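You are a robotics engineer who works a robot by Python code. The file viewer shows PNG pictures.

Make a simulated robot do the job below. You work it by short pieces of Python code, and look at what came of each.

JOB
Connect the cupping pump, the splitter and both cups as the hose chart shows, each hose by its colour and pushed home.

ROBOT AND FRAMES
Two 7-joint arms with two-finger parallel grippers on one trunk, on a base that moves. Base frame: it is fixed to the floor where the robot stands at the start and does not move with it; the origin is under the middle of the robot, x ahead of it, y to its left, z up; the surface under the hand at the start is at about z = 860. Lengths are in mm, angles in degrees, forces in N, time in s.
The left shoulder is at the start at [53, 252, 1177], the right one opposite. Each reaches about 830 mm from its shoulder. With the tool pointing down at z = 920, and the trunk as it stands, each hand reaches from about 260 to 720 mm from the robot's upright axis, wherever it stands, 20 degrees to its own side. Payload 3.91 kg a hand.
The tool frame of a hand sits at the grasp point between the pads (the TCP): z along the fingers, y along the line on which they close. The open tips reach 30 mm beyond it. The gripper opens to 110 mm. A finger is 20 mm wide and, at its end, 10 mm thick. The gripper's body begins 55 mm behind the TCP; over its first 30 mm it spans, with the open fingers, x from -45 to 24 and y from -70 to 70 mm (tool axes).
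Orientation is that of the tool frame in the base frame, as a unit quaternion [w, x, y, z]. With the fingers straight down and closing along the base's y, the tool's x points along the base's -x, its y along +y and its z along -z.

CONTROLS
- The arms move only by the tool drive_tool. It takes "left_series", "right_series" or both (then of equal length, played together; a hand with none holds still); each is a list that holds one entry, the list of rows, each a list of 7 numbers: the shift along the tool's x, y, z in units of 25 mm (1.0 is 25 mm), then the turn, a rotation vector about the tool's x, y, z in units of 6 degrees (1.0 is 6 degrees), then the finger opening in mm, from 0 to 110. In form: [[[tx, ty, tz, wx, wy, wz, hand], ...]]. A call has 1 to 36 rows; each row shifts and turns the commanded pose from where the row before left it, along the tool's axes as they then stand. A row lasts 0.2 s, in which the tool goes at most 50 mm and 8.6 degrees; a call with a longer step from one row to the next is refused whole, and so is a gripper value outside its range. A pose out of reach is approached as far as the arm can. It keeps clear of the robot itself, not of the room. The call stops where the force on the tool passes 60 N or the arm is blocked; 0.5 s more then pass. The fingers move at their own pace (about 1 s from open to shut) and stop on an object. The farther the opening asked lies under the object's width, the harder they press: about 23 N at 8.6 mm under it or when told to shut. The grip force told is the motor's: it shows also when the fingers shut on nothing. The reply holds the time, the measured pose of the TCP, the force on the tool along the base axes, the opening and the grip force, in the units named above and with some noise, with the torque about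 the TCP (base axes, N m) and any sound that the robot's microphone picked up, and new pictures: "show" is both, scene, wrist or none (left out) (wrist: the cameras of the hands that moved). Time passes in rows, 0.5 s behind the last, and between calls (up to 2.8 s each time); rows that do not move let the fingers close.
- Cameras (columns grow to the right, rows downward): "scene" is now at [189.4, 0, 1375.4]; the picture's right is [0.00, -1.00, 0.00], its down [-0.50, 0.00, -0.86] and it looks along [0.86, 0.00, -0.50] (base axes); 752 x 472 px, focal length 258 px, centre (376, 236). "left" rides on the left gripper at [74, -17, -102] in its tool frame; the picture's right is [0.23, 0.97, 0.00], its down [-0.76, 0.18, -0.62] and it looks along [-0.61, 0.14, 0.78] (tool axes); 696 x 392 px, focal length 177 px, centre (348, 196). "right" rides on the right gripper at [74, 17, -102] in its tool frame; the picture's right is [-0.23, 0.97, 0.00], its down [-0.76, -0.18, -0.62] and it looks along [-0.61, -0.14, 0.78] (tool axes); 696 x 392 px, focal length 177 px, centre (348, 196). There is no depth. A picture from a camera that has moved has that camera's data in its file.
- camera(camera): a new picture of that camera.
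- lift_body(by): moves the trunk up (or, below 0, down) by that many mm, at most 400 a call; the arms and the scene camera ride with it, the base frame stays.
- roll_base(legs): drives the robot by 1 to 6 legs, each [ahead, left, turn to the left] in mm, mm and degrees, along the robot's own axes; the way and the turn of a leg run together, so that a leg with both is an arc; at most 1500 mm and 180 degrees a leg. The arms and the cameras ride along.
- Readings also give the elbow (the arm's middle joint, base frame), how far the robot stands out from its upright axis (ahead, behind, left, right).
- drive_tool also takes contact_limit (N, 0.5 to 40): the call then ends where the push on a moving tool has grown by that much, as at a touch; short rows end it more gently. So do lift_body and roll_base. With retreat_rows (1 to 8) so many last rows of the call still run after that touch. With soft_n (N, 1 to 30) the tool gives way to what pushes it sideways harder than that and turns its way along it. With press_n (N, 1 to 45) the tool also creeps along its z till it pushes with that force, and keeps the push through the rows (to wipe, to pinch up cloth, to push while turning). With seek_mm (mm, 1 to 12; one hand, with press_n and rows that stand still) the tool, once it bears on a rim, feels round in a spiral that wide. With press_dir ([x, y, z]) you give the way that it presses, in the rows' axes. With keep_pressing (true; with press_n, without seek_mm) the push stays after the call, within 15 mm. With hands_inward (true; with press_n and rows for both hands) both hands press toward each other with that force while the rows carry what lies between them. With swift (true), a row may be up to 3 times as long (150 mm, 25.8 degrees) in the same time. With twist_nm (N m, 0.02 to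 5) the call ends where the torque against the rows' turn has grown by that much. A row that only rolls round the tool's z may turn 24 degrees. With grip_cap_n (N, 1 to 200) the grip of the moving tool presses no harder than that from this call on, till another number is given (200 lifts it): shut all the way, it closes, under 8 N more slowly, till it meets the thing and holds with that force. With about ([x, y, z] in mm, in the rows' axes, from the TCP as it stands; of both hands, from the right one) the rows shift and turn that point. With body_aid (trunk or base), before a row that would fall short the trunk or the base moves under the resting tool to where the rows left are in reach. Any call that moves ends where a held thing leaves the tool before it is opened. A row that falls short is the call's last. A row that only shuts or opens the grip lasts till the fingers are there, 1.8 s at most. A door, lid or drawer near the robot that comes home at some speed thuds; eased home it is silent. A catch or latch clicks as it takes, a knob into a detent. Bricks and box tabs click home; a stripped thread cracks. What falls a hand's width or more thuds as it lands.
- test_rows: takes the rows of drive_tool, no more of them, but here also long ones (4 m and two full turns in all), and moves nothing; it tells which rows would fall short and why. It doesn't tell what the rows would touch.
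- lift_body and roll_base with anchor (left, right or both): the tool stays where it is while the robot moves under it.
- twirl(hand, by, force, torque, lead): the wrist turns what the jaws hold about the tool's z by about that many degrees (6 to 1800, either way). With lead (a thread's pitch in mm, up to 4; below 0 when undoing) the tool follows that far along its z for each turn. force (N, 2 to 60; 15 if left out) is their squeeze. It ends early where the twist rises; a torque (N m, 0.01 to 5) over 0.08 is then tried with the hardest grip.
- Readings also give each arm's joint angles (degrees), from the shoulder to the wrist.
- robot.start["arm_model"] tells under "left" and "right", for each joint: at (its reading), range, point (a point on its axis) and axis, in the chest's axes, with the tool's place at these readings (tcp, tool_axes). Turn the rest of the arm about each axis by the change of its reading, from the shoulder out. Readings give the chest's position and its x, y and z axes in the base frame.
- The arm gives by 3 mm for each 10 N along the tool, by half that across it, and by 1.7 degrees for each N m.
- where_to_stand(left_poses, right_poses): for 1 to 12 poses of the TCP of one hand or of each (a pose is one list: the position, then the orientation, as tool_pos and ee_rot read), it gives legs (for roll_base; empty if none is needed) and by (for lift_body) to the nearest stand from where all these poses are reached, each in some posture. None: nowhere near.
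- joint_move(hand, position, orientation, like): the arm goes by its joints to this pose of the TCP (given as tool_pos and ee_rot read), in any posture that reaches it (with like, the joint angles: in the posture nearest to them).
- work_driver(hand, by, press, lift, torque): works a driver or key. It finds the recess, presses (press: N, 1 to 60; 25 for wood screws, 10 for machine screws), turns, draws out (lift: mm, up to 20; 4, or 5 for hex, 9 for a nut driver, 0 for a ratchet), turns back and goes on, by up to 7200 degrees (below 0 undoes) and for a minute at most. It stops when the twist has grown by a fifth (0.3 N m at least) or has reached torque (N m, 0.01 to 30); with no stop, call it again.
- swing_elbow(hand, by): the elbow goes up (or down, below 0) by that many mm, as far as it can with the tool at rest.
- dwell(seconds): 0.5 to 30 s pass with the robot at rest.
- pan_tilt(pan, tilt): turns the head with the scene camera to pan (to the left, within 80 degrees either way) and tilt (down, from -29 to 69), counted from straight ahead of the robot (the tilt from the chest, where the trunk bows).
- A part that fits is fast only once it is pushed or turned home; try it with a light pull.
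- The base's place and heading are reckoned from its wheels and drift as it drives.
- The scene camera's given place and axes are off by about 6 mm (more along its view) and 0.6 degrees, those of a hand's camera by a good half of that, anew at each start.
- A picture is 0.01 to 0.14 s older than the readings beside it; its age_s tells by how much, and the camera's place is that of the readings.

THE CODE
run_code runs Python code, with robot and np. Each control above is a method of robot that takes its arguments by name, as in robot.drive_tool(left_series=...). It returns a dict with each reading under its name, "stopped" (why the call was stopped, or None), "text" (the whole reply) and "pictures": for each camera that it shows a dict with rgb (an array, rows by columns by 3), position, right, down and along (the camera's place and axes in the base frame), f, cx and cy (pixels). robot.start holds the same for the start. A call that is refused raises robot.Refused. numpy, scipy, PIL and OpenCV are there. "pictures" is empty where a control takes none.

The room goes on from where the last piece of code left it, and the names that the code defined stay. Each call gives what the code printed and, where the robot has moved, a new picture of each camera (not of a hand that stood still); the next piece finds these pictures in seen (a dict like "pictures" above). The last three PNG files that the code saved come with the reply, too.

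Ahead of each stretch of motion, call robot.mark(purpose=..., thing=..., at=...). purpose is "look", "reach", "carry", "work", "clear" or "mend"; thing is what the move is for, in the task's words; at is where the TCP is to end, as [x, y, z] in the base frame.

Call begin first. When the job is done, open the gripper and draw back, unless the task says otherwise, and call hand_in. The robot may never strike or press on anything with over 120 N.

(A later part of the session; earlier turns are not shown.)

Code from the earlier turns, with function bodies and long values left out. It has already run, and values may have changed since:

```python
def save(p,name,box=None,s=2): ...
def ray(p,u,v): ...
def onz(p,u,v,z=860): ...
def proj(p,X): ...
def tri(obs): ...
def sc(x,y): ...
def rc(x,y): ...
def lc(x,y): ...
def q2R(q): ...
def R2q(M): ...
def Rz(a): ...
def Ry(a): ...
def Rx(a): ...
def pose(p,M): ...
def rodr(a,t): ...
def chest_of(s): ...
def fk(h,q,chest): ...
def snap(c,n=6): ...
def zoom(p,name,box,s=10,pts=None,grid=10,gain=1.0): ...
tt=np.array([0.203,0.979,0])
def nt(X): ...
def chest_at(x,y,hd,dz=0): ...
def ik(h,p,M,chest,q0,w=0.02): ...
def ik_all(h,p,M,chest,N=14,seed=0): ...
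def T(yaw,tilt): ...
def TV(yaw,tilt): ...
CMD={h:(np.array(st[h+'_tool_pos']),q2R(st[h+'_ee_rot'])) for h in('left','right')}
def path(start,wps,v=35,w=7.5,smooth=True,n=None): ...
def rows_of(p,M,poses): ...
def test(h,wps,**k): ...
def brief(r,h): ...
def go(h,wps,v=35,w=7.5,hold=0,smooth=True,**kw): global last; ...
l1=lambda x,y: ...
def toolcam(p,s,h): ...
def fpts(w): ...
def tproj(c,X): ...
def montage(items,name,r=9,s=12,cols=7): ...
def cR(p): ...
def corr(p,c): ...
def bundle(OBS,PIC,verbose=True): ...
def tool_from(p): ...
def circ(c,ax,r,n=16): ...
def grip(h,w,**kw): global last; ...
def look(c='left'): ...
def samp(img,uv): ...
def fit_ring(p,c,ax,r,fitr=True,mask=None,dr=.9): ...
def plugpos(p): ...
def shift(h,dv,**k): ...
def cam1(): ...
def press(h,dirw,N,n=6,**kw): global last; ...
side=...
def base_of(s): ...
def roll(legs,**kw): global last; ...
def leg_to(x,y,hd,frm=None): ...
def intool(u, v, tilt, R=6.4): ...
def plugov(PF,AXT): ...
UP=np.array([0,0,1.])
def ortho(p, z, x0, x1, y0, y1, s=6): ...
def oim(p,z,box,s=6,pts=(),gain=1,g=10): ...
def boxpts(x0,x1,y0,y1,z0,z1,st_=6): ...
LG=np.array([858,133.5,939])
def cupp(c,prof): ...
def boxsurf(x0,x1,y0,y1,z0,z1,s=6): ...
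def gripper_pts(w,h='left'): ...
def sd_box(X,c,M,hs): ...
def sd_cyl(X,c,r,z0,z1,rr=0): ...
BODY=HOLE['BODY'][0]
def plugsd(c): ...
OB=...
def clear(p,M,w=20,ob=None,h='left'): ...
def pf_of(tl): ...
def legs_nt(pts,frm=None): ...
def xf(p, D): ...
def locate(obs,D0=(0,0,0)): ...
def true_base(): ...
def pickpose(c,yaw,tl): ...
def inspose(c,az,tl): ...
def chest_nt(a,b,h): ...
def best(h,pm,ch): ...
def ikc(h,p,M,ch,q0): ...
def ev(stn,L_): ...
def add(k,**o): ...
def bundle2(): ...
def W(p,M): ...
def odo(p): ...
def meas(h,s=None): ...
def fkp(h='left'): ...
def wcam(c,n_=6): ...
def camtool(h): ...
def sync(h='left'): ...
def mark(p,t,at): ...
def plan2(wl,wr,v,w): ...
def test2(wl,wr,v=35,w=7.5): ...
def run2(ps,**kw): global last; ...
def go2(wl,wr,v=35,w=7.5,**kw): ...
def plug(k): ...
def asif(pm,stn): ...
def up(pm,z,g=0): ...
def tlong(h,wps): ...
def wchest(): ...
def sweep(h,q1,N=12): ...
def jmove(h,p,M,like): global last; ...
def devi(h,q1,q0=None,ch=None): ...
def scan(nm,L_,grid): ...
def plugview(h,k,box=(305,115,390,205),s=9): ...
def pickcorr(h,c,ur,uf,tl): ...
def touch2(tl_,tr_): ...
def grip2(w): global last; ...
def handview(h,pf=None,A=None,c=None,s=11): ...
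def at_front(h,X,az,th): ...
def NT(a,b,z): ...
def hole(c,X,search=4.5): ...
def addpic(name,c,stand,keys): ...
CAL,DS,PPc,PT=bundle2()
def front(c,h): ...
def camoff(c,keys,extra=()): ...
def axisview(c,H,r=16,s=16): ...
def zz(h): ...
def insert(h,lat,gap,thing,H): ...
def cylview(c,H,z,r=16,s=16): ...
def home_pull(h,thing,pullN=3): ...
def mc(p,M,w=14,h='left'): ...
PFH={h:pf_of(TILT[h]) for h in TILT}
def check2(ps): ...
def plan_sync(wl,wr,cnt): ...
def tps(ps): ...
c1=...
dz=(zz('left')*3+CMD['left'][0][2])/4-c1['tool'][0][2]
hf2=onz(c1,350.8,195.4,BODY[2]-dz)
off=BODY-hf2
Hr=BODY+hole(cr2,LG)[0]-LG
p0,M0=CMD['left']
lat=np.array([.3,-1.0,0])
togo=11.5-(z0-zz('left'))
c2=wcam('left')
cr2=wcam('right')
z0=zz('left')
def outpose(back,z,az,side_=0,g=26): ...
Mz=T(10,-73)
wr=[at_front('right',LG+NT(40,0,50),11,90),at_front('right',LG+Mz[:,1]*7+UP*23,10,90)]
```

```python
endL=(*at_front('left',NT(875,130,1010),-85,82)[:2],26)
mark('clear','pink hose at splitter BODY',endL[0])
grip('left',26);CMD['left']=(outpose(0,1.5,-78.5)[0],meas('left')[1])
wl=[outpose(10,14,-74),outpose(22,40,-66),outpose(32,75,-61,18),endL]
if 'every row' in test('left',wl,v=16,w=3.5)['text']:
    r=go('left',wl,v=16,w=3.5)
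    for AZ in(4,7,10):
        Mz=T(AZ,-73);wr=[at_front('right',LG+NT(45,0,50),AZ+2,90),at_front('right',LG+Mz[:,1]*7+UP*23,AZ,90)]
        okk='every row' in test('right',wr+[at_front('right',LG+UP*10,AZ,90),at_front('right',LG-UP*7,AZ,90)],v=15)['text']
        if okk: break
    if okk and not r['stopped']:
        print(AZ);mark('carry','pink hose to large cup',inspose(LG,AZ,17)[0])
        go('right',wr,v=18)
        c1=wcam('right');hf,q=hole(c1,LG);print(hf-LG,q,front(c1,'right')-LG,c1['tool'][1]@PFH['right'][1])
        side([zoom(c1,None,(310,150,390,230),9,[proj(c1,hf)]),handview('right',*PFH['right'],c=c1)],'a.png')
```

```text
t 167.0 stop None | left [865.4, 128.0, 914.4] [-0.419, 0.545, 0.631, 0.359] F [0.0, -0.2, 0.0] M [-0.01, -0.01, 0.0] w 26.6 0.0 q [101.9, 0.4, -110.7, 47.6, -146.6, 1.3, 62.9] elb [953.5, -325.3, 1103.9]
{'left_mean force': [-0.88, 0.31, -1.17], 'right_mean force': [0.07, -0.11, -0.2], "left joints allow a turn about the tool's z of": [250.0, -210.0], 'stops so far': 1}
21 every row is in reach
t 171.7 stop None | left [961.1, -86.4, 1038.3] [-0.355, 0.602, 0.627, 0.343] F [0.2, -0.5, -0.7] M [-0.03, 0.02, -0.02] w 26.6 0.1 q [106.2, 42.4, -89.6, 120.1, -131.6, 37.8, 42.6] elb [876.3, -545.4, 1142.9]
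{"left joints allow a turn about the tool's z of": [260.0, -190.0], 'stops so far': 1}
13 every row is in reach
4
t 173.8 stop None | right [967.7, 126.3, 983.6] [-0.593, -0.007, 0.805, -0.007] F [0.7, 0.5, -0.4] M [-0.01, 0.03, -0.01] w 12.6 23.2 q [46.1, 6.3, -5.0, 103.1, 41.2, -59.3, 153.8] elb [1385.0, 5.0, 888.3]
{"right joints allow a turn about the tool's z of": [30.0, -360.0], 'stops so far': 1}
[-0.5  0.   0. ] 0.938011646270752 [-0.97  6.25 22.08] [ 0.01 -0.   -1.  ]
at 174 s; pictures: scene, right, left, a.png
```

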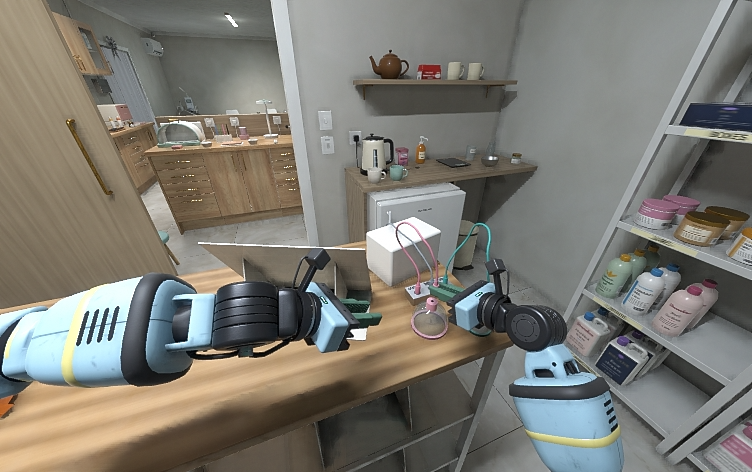

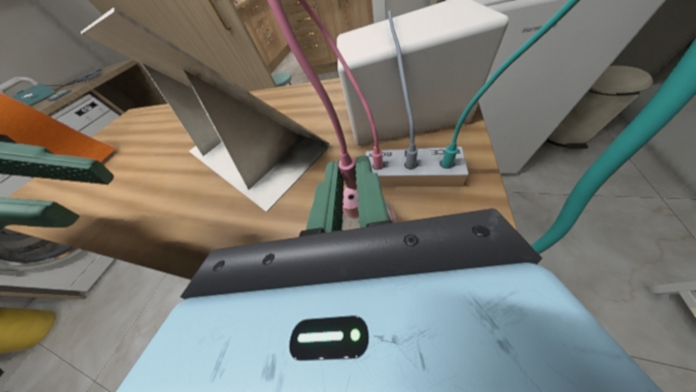

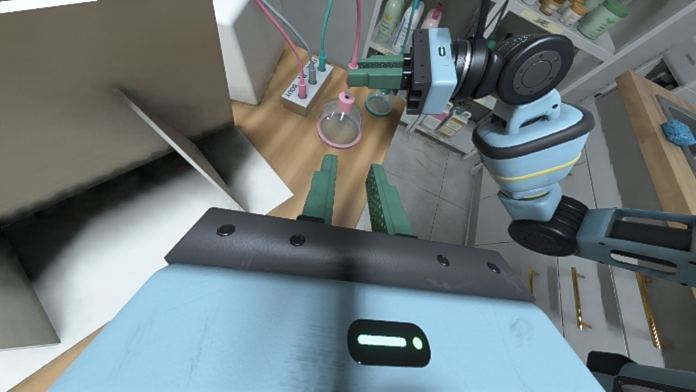

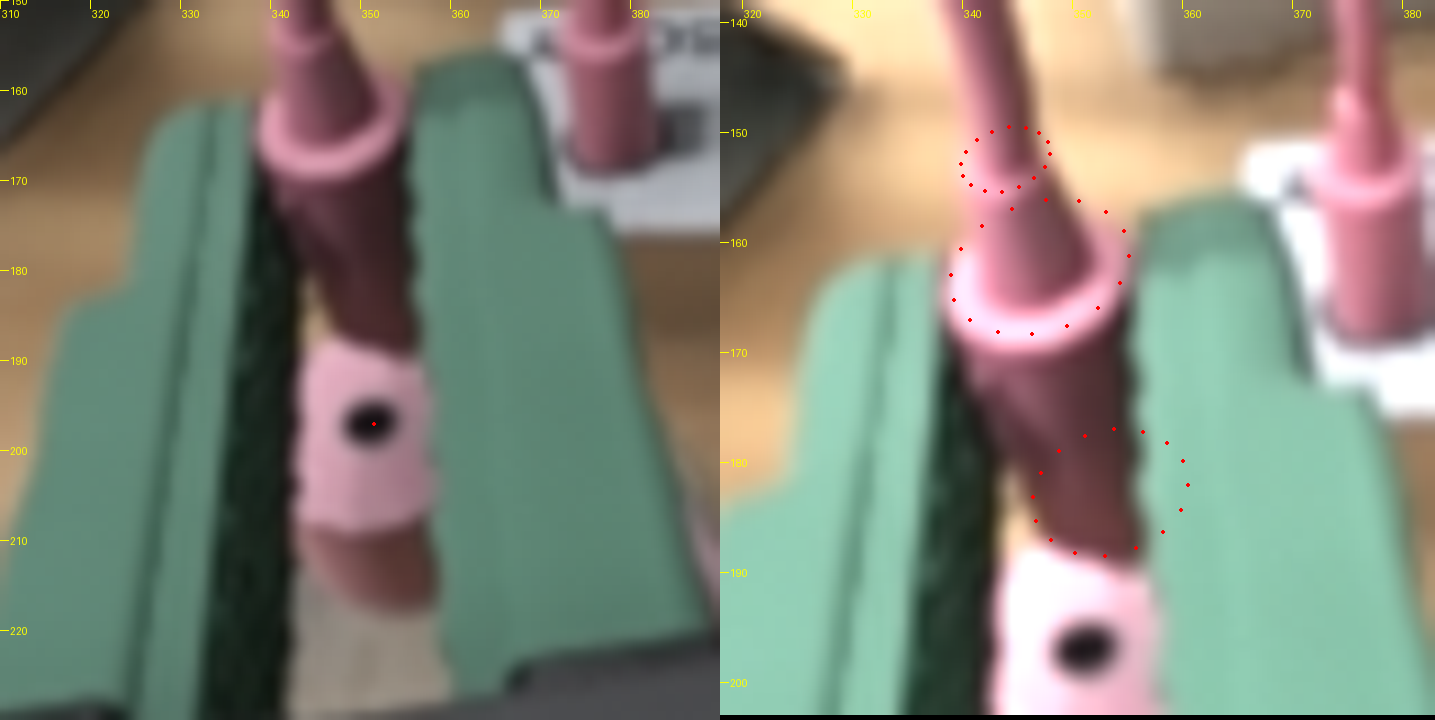

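```python
dz=(zz('right')*3+CMD['right'][0][2])/4-c1['tool'][0][2];hf2=onz(c1,351.1,197.0,LG[2]-dz);dv=hf2-front(c1,'right');print(dz,dv)
cl1=wcam('left');Hl,_=hole(cl1,LG)
i0=zoom(cl1,None,(325,50,385,115),10,[proj(cl1,Hl)]+[proj(cl1,X) for X in circ(Hl-dv+UP*26,UP,6.4)],gain=1.2)
p0,M0=CMD['right'];home=p0+dv;z0=zz('right')
mark('work','push pink hose into large cup',home)
r=go('right',[(home+UP*15,M0,0),(home+UP*2.5,M0,0)],v=2.8,contact_limit=5);togo=-dv[2]-(z0-zz('right'));print('to go',togo)
if togo<7: home_pull('right','light pull on pink hose at large cup',2.5)
side([i0,zoom(wcam('left'),None,(325,60,385,125),10,gain=1.2),handview('right',*PFH['right'],s=6)],'a.png')
```

```text
-0.44239574158189043 [  0.54  -6.58 -21.64]
t 176.4 stop stopped in row 9 (right hand): the force on the tool changed by as much as was asked; the commanded pose now lies on the row's line, as far along as the tool got | right [968.1, 119.2, 969.0] [-0.597, -0.008, 0.802, -0.007] F [-0.4, -0.5, -0.4] M [-0.01, 0.0, -0.02] w 12.6 22.8 q [44.0, 5.7, -5.3, 102.8, 41.3, -56.8, 152.1] elb [1389.5, -1.8, 880.4]
{"right joints allow a turn about the tool's z of": [30.0, -360.0], 'stops so far': 1, 'stopped in row 9 (right hand)': "the force on the tool changed by as much as was asked; the commanded pose now lies on the row's line, as far along as the tool got"}
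to go 5.9903363431632215
t 177.9 stop None | right [967.5, 119.3, 962.9] [-0.604, -0.007, 0.797, -0.005] F [-0.2, -0.6, 14.3] M [-0.04, 0.31, -0.04] w 12.7 22.9 q [43.1, 5.5, -5.2, 102.1, 42.2, -54.9, 150.5] elb [1395.6, -7.5, 876.2]
{'left_mean force': [-0.15, -0.12, -0.09], 'right_mean force': [0.11, 0.01, 8.65], "right joints allow a turn about the tool's z of": [40.0, -360.0], 'heard': 'snap', 'stops so far': 1}
sank 5.412853400835388
t 179.2 stop None | right [968.0, 119.2, 963.1] [-0.595, -0.007, 0.803, -0.008] F [2.0, -1.2, 2.5] M [-0.03, 0.03, 0.01] w 12.7 23.6 q [43.7, 5.4, -5.2, 102.3, 41.2, -56.5, 151.5] elb [1392.0, -5.0, 879.4]
{'left_mean force': [0.19, 0.33, 0.12], 'right_mean force': [1.66, -0.66, 1.49], "right joints allow a turn about the tool's z of": [40.0, -360.0], 'stops so far': 1}
rose 0.9060691894522961
at 179 s; pictures: scene, right, a.png
```

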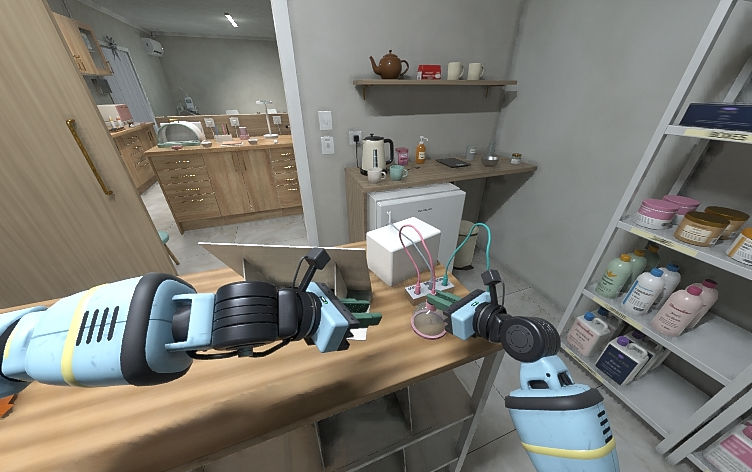

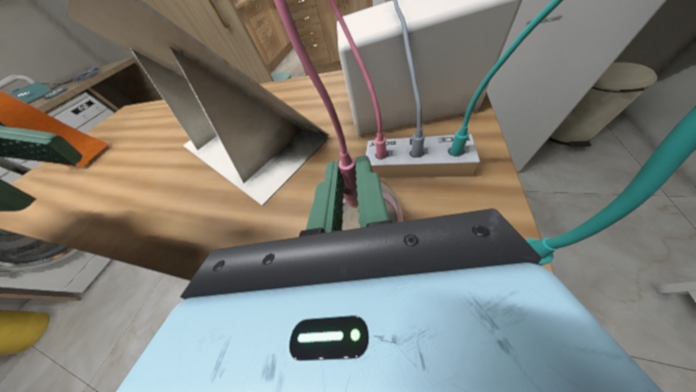

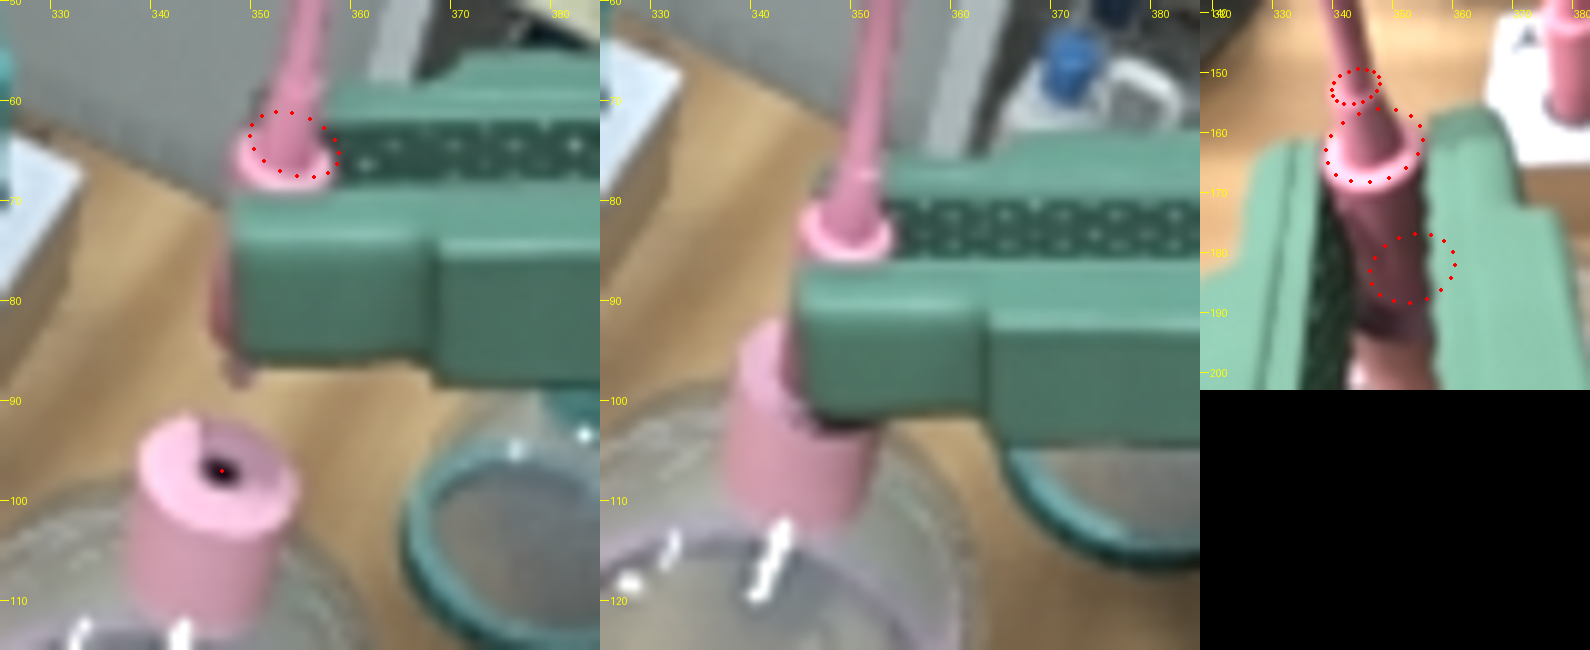

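```python
z0=zz('right');r=shift('right',UP*2.8,hold=2);rise=zz('right')-z0;print(rise)
if r['right_mean force'][2]<-1.2 and rise<1.8:
    ps,Ms=meas('right')
    end=ps+NT(150,-25,110)
    mark('clear','pink hose at large cup',end)
    grip('right',28);sync('right');ps,Ms=CMD['right']
    wr=[(ps-Ms[:,2]*40+UP*3-tt*3,Ms,28),(ps+NT(90,-5,50),T(10,-70),40),(end,T(22,-62),70)]
    print([mc(p,M,g,'right') for p,M,g in path((ps,Ms,28),wr,v=25)])
    if 'every row' in test('right',wr,v=25)['text']: go('right',wr,v=25)
ws=wcam('scene');cl=wcam('left');cr=wcam('right')
zoom(ws,'a.png',(355,200,515,350),6);side([zoom(cl,None,(255,0,425,160),5),zoom(cr,None,(330,0,570,260),3)],'b.png')
```

```text
t 179.9 stop None | right [968.3, 119.5, 964.1] [-0.594, -0.006, 0.805, -0.006] F [1.3, -0.1, -2.1] M [-0.01, -0.07, 0.0] w 12.7 22.6 q [43.8, 5.4, -5.2, 102.6, 40.8, -57.1, 152.0] elb [1392.7, -5.4, 878.3]
{'left_mean force': [-0.21, 0.04, 0.48], 'right_mean force': [0.33, -0.23, -2.16], "right joints allow a turn about the tool's z of": [40.0, -360.0], 'stops so far': 1}
0.6081204074213247
t 180.8 stop None | right [967.6, 119.5, 965.4] [-0.594, -0.005, 0.805, -0.005] F [0.5, 0.0, 0.5] M [0.04, -0.03, 0.0] w 27.7 0.1 q [43.9, 5.4, -5.2, 102.6, 40.7, -57.1, 152.1] elb [1387.2, -5.0, 876.7]
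{'left_mean force': [-0.07, 0.15, -0.05], 'right_mean force': [-0.17, -0.07, -0.89], "right joints allow a turn about the tool's z of": [40.0, -360.0], 'stops so far': 1}
[('large', 13), ('large', 30), ('large', 51), ('large', 72), ('smplug', 86), ('smplug', 96), ('smplug', 107), ('smplug', 118), ('smplug', 124)]
9 every row is in reach
t 182.9 stop None | right [1108.7, 56.8, 1074.0] [-0.508, -0.145, 0.845, -0.085] F [-0.1, -0.1, -0.2] M [0.0, -0.01, 0.01] w 69.8 0.0 q [47.2, 19.8, 0.7, 130.8, 63.1, -92.0, 167.0] elb [1431.8, 71.1, 903.3]
{"right joints allow a turn about the tool's z of": [20.0, -360.0], 'stops so far': 1}
at 183 s; pictures: scene, right, a.png, b.png
```

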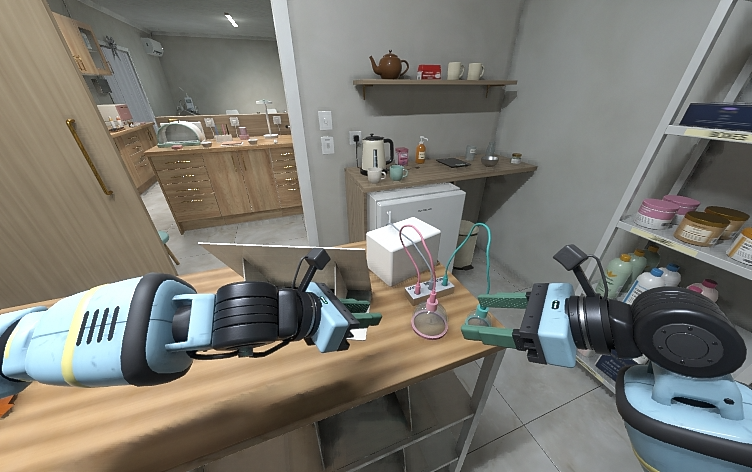

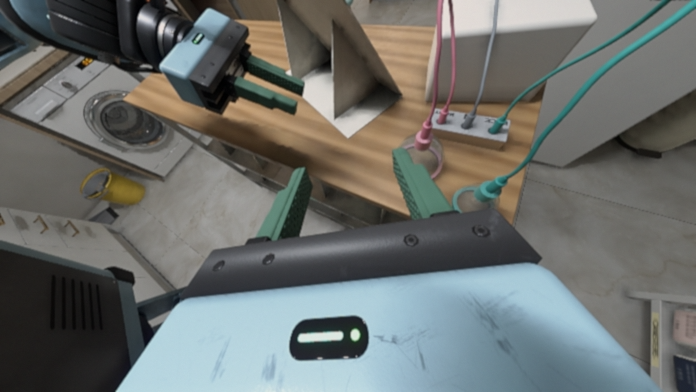

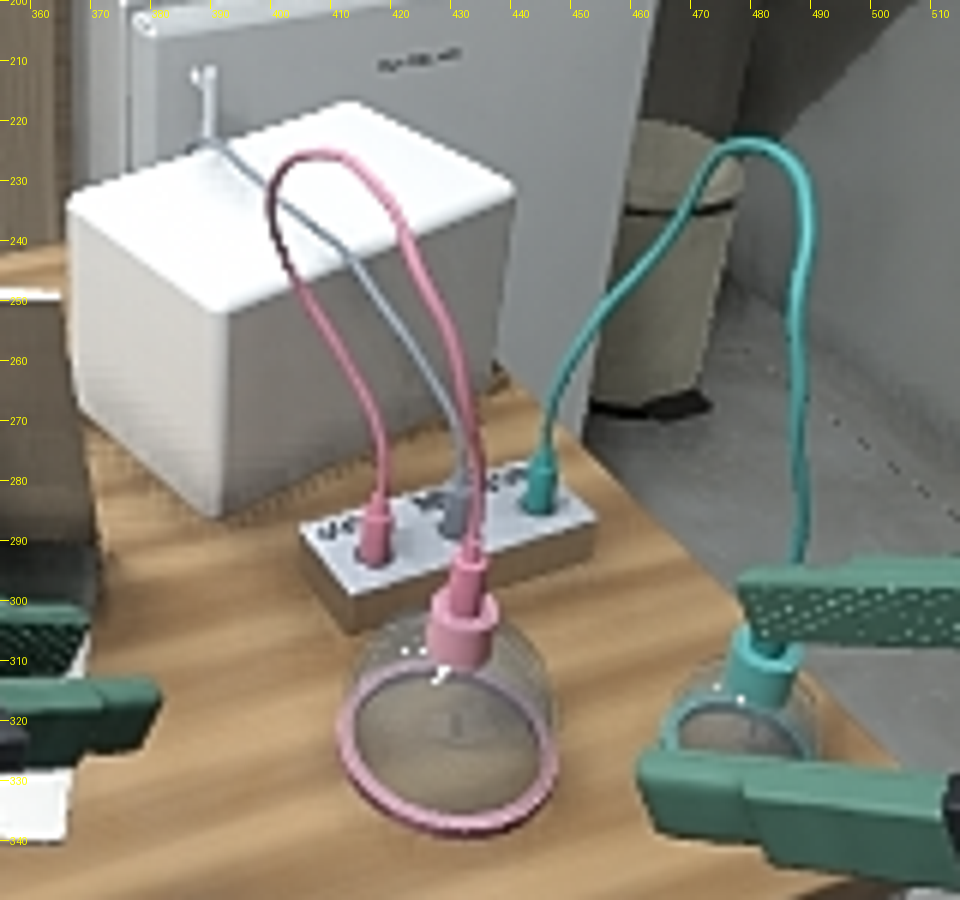

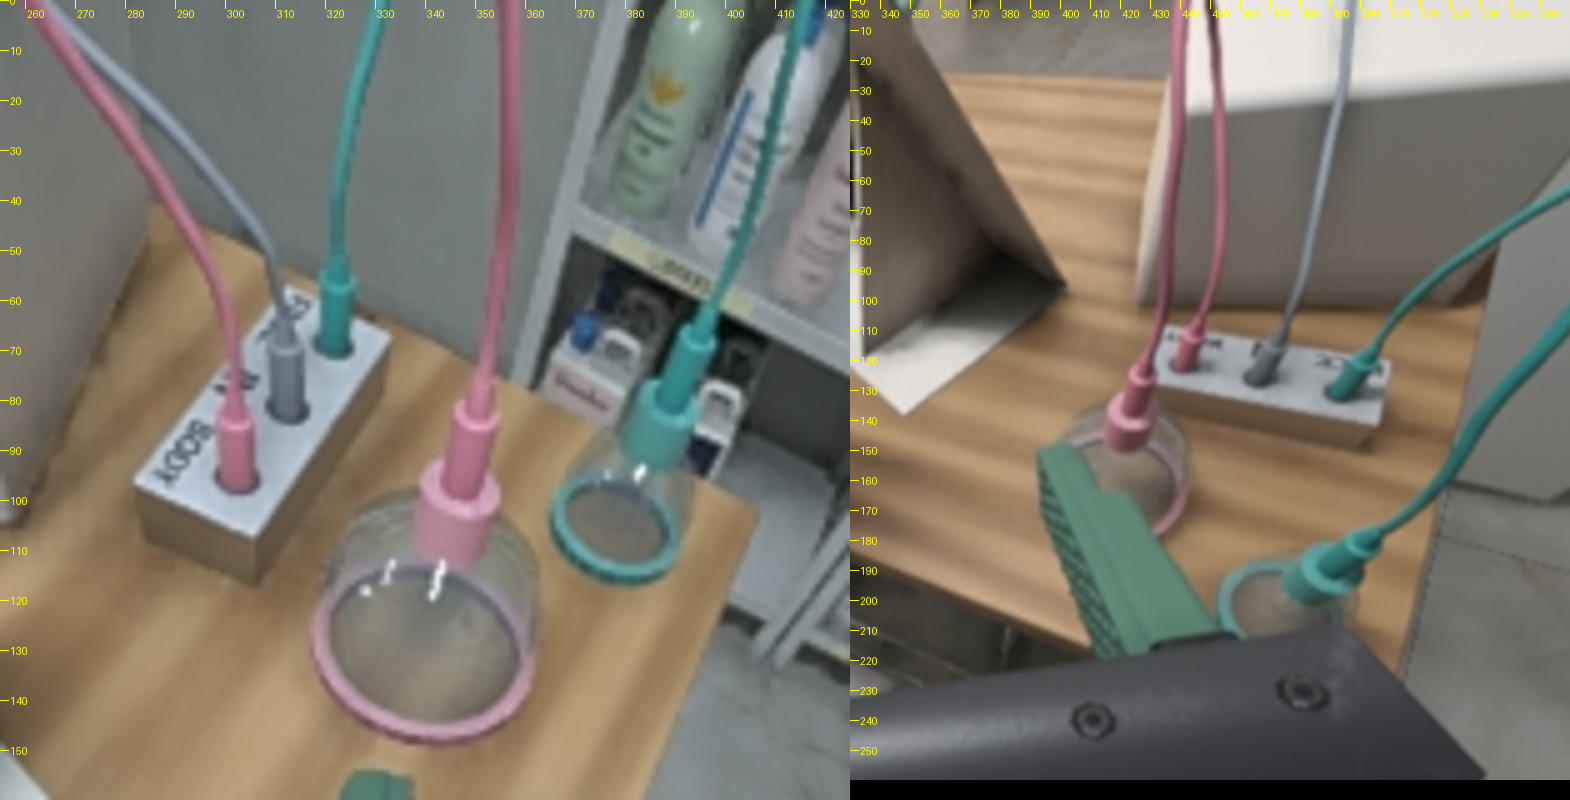

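Request:
hand_in()

```text
Handed in.
```

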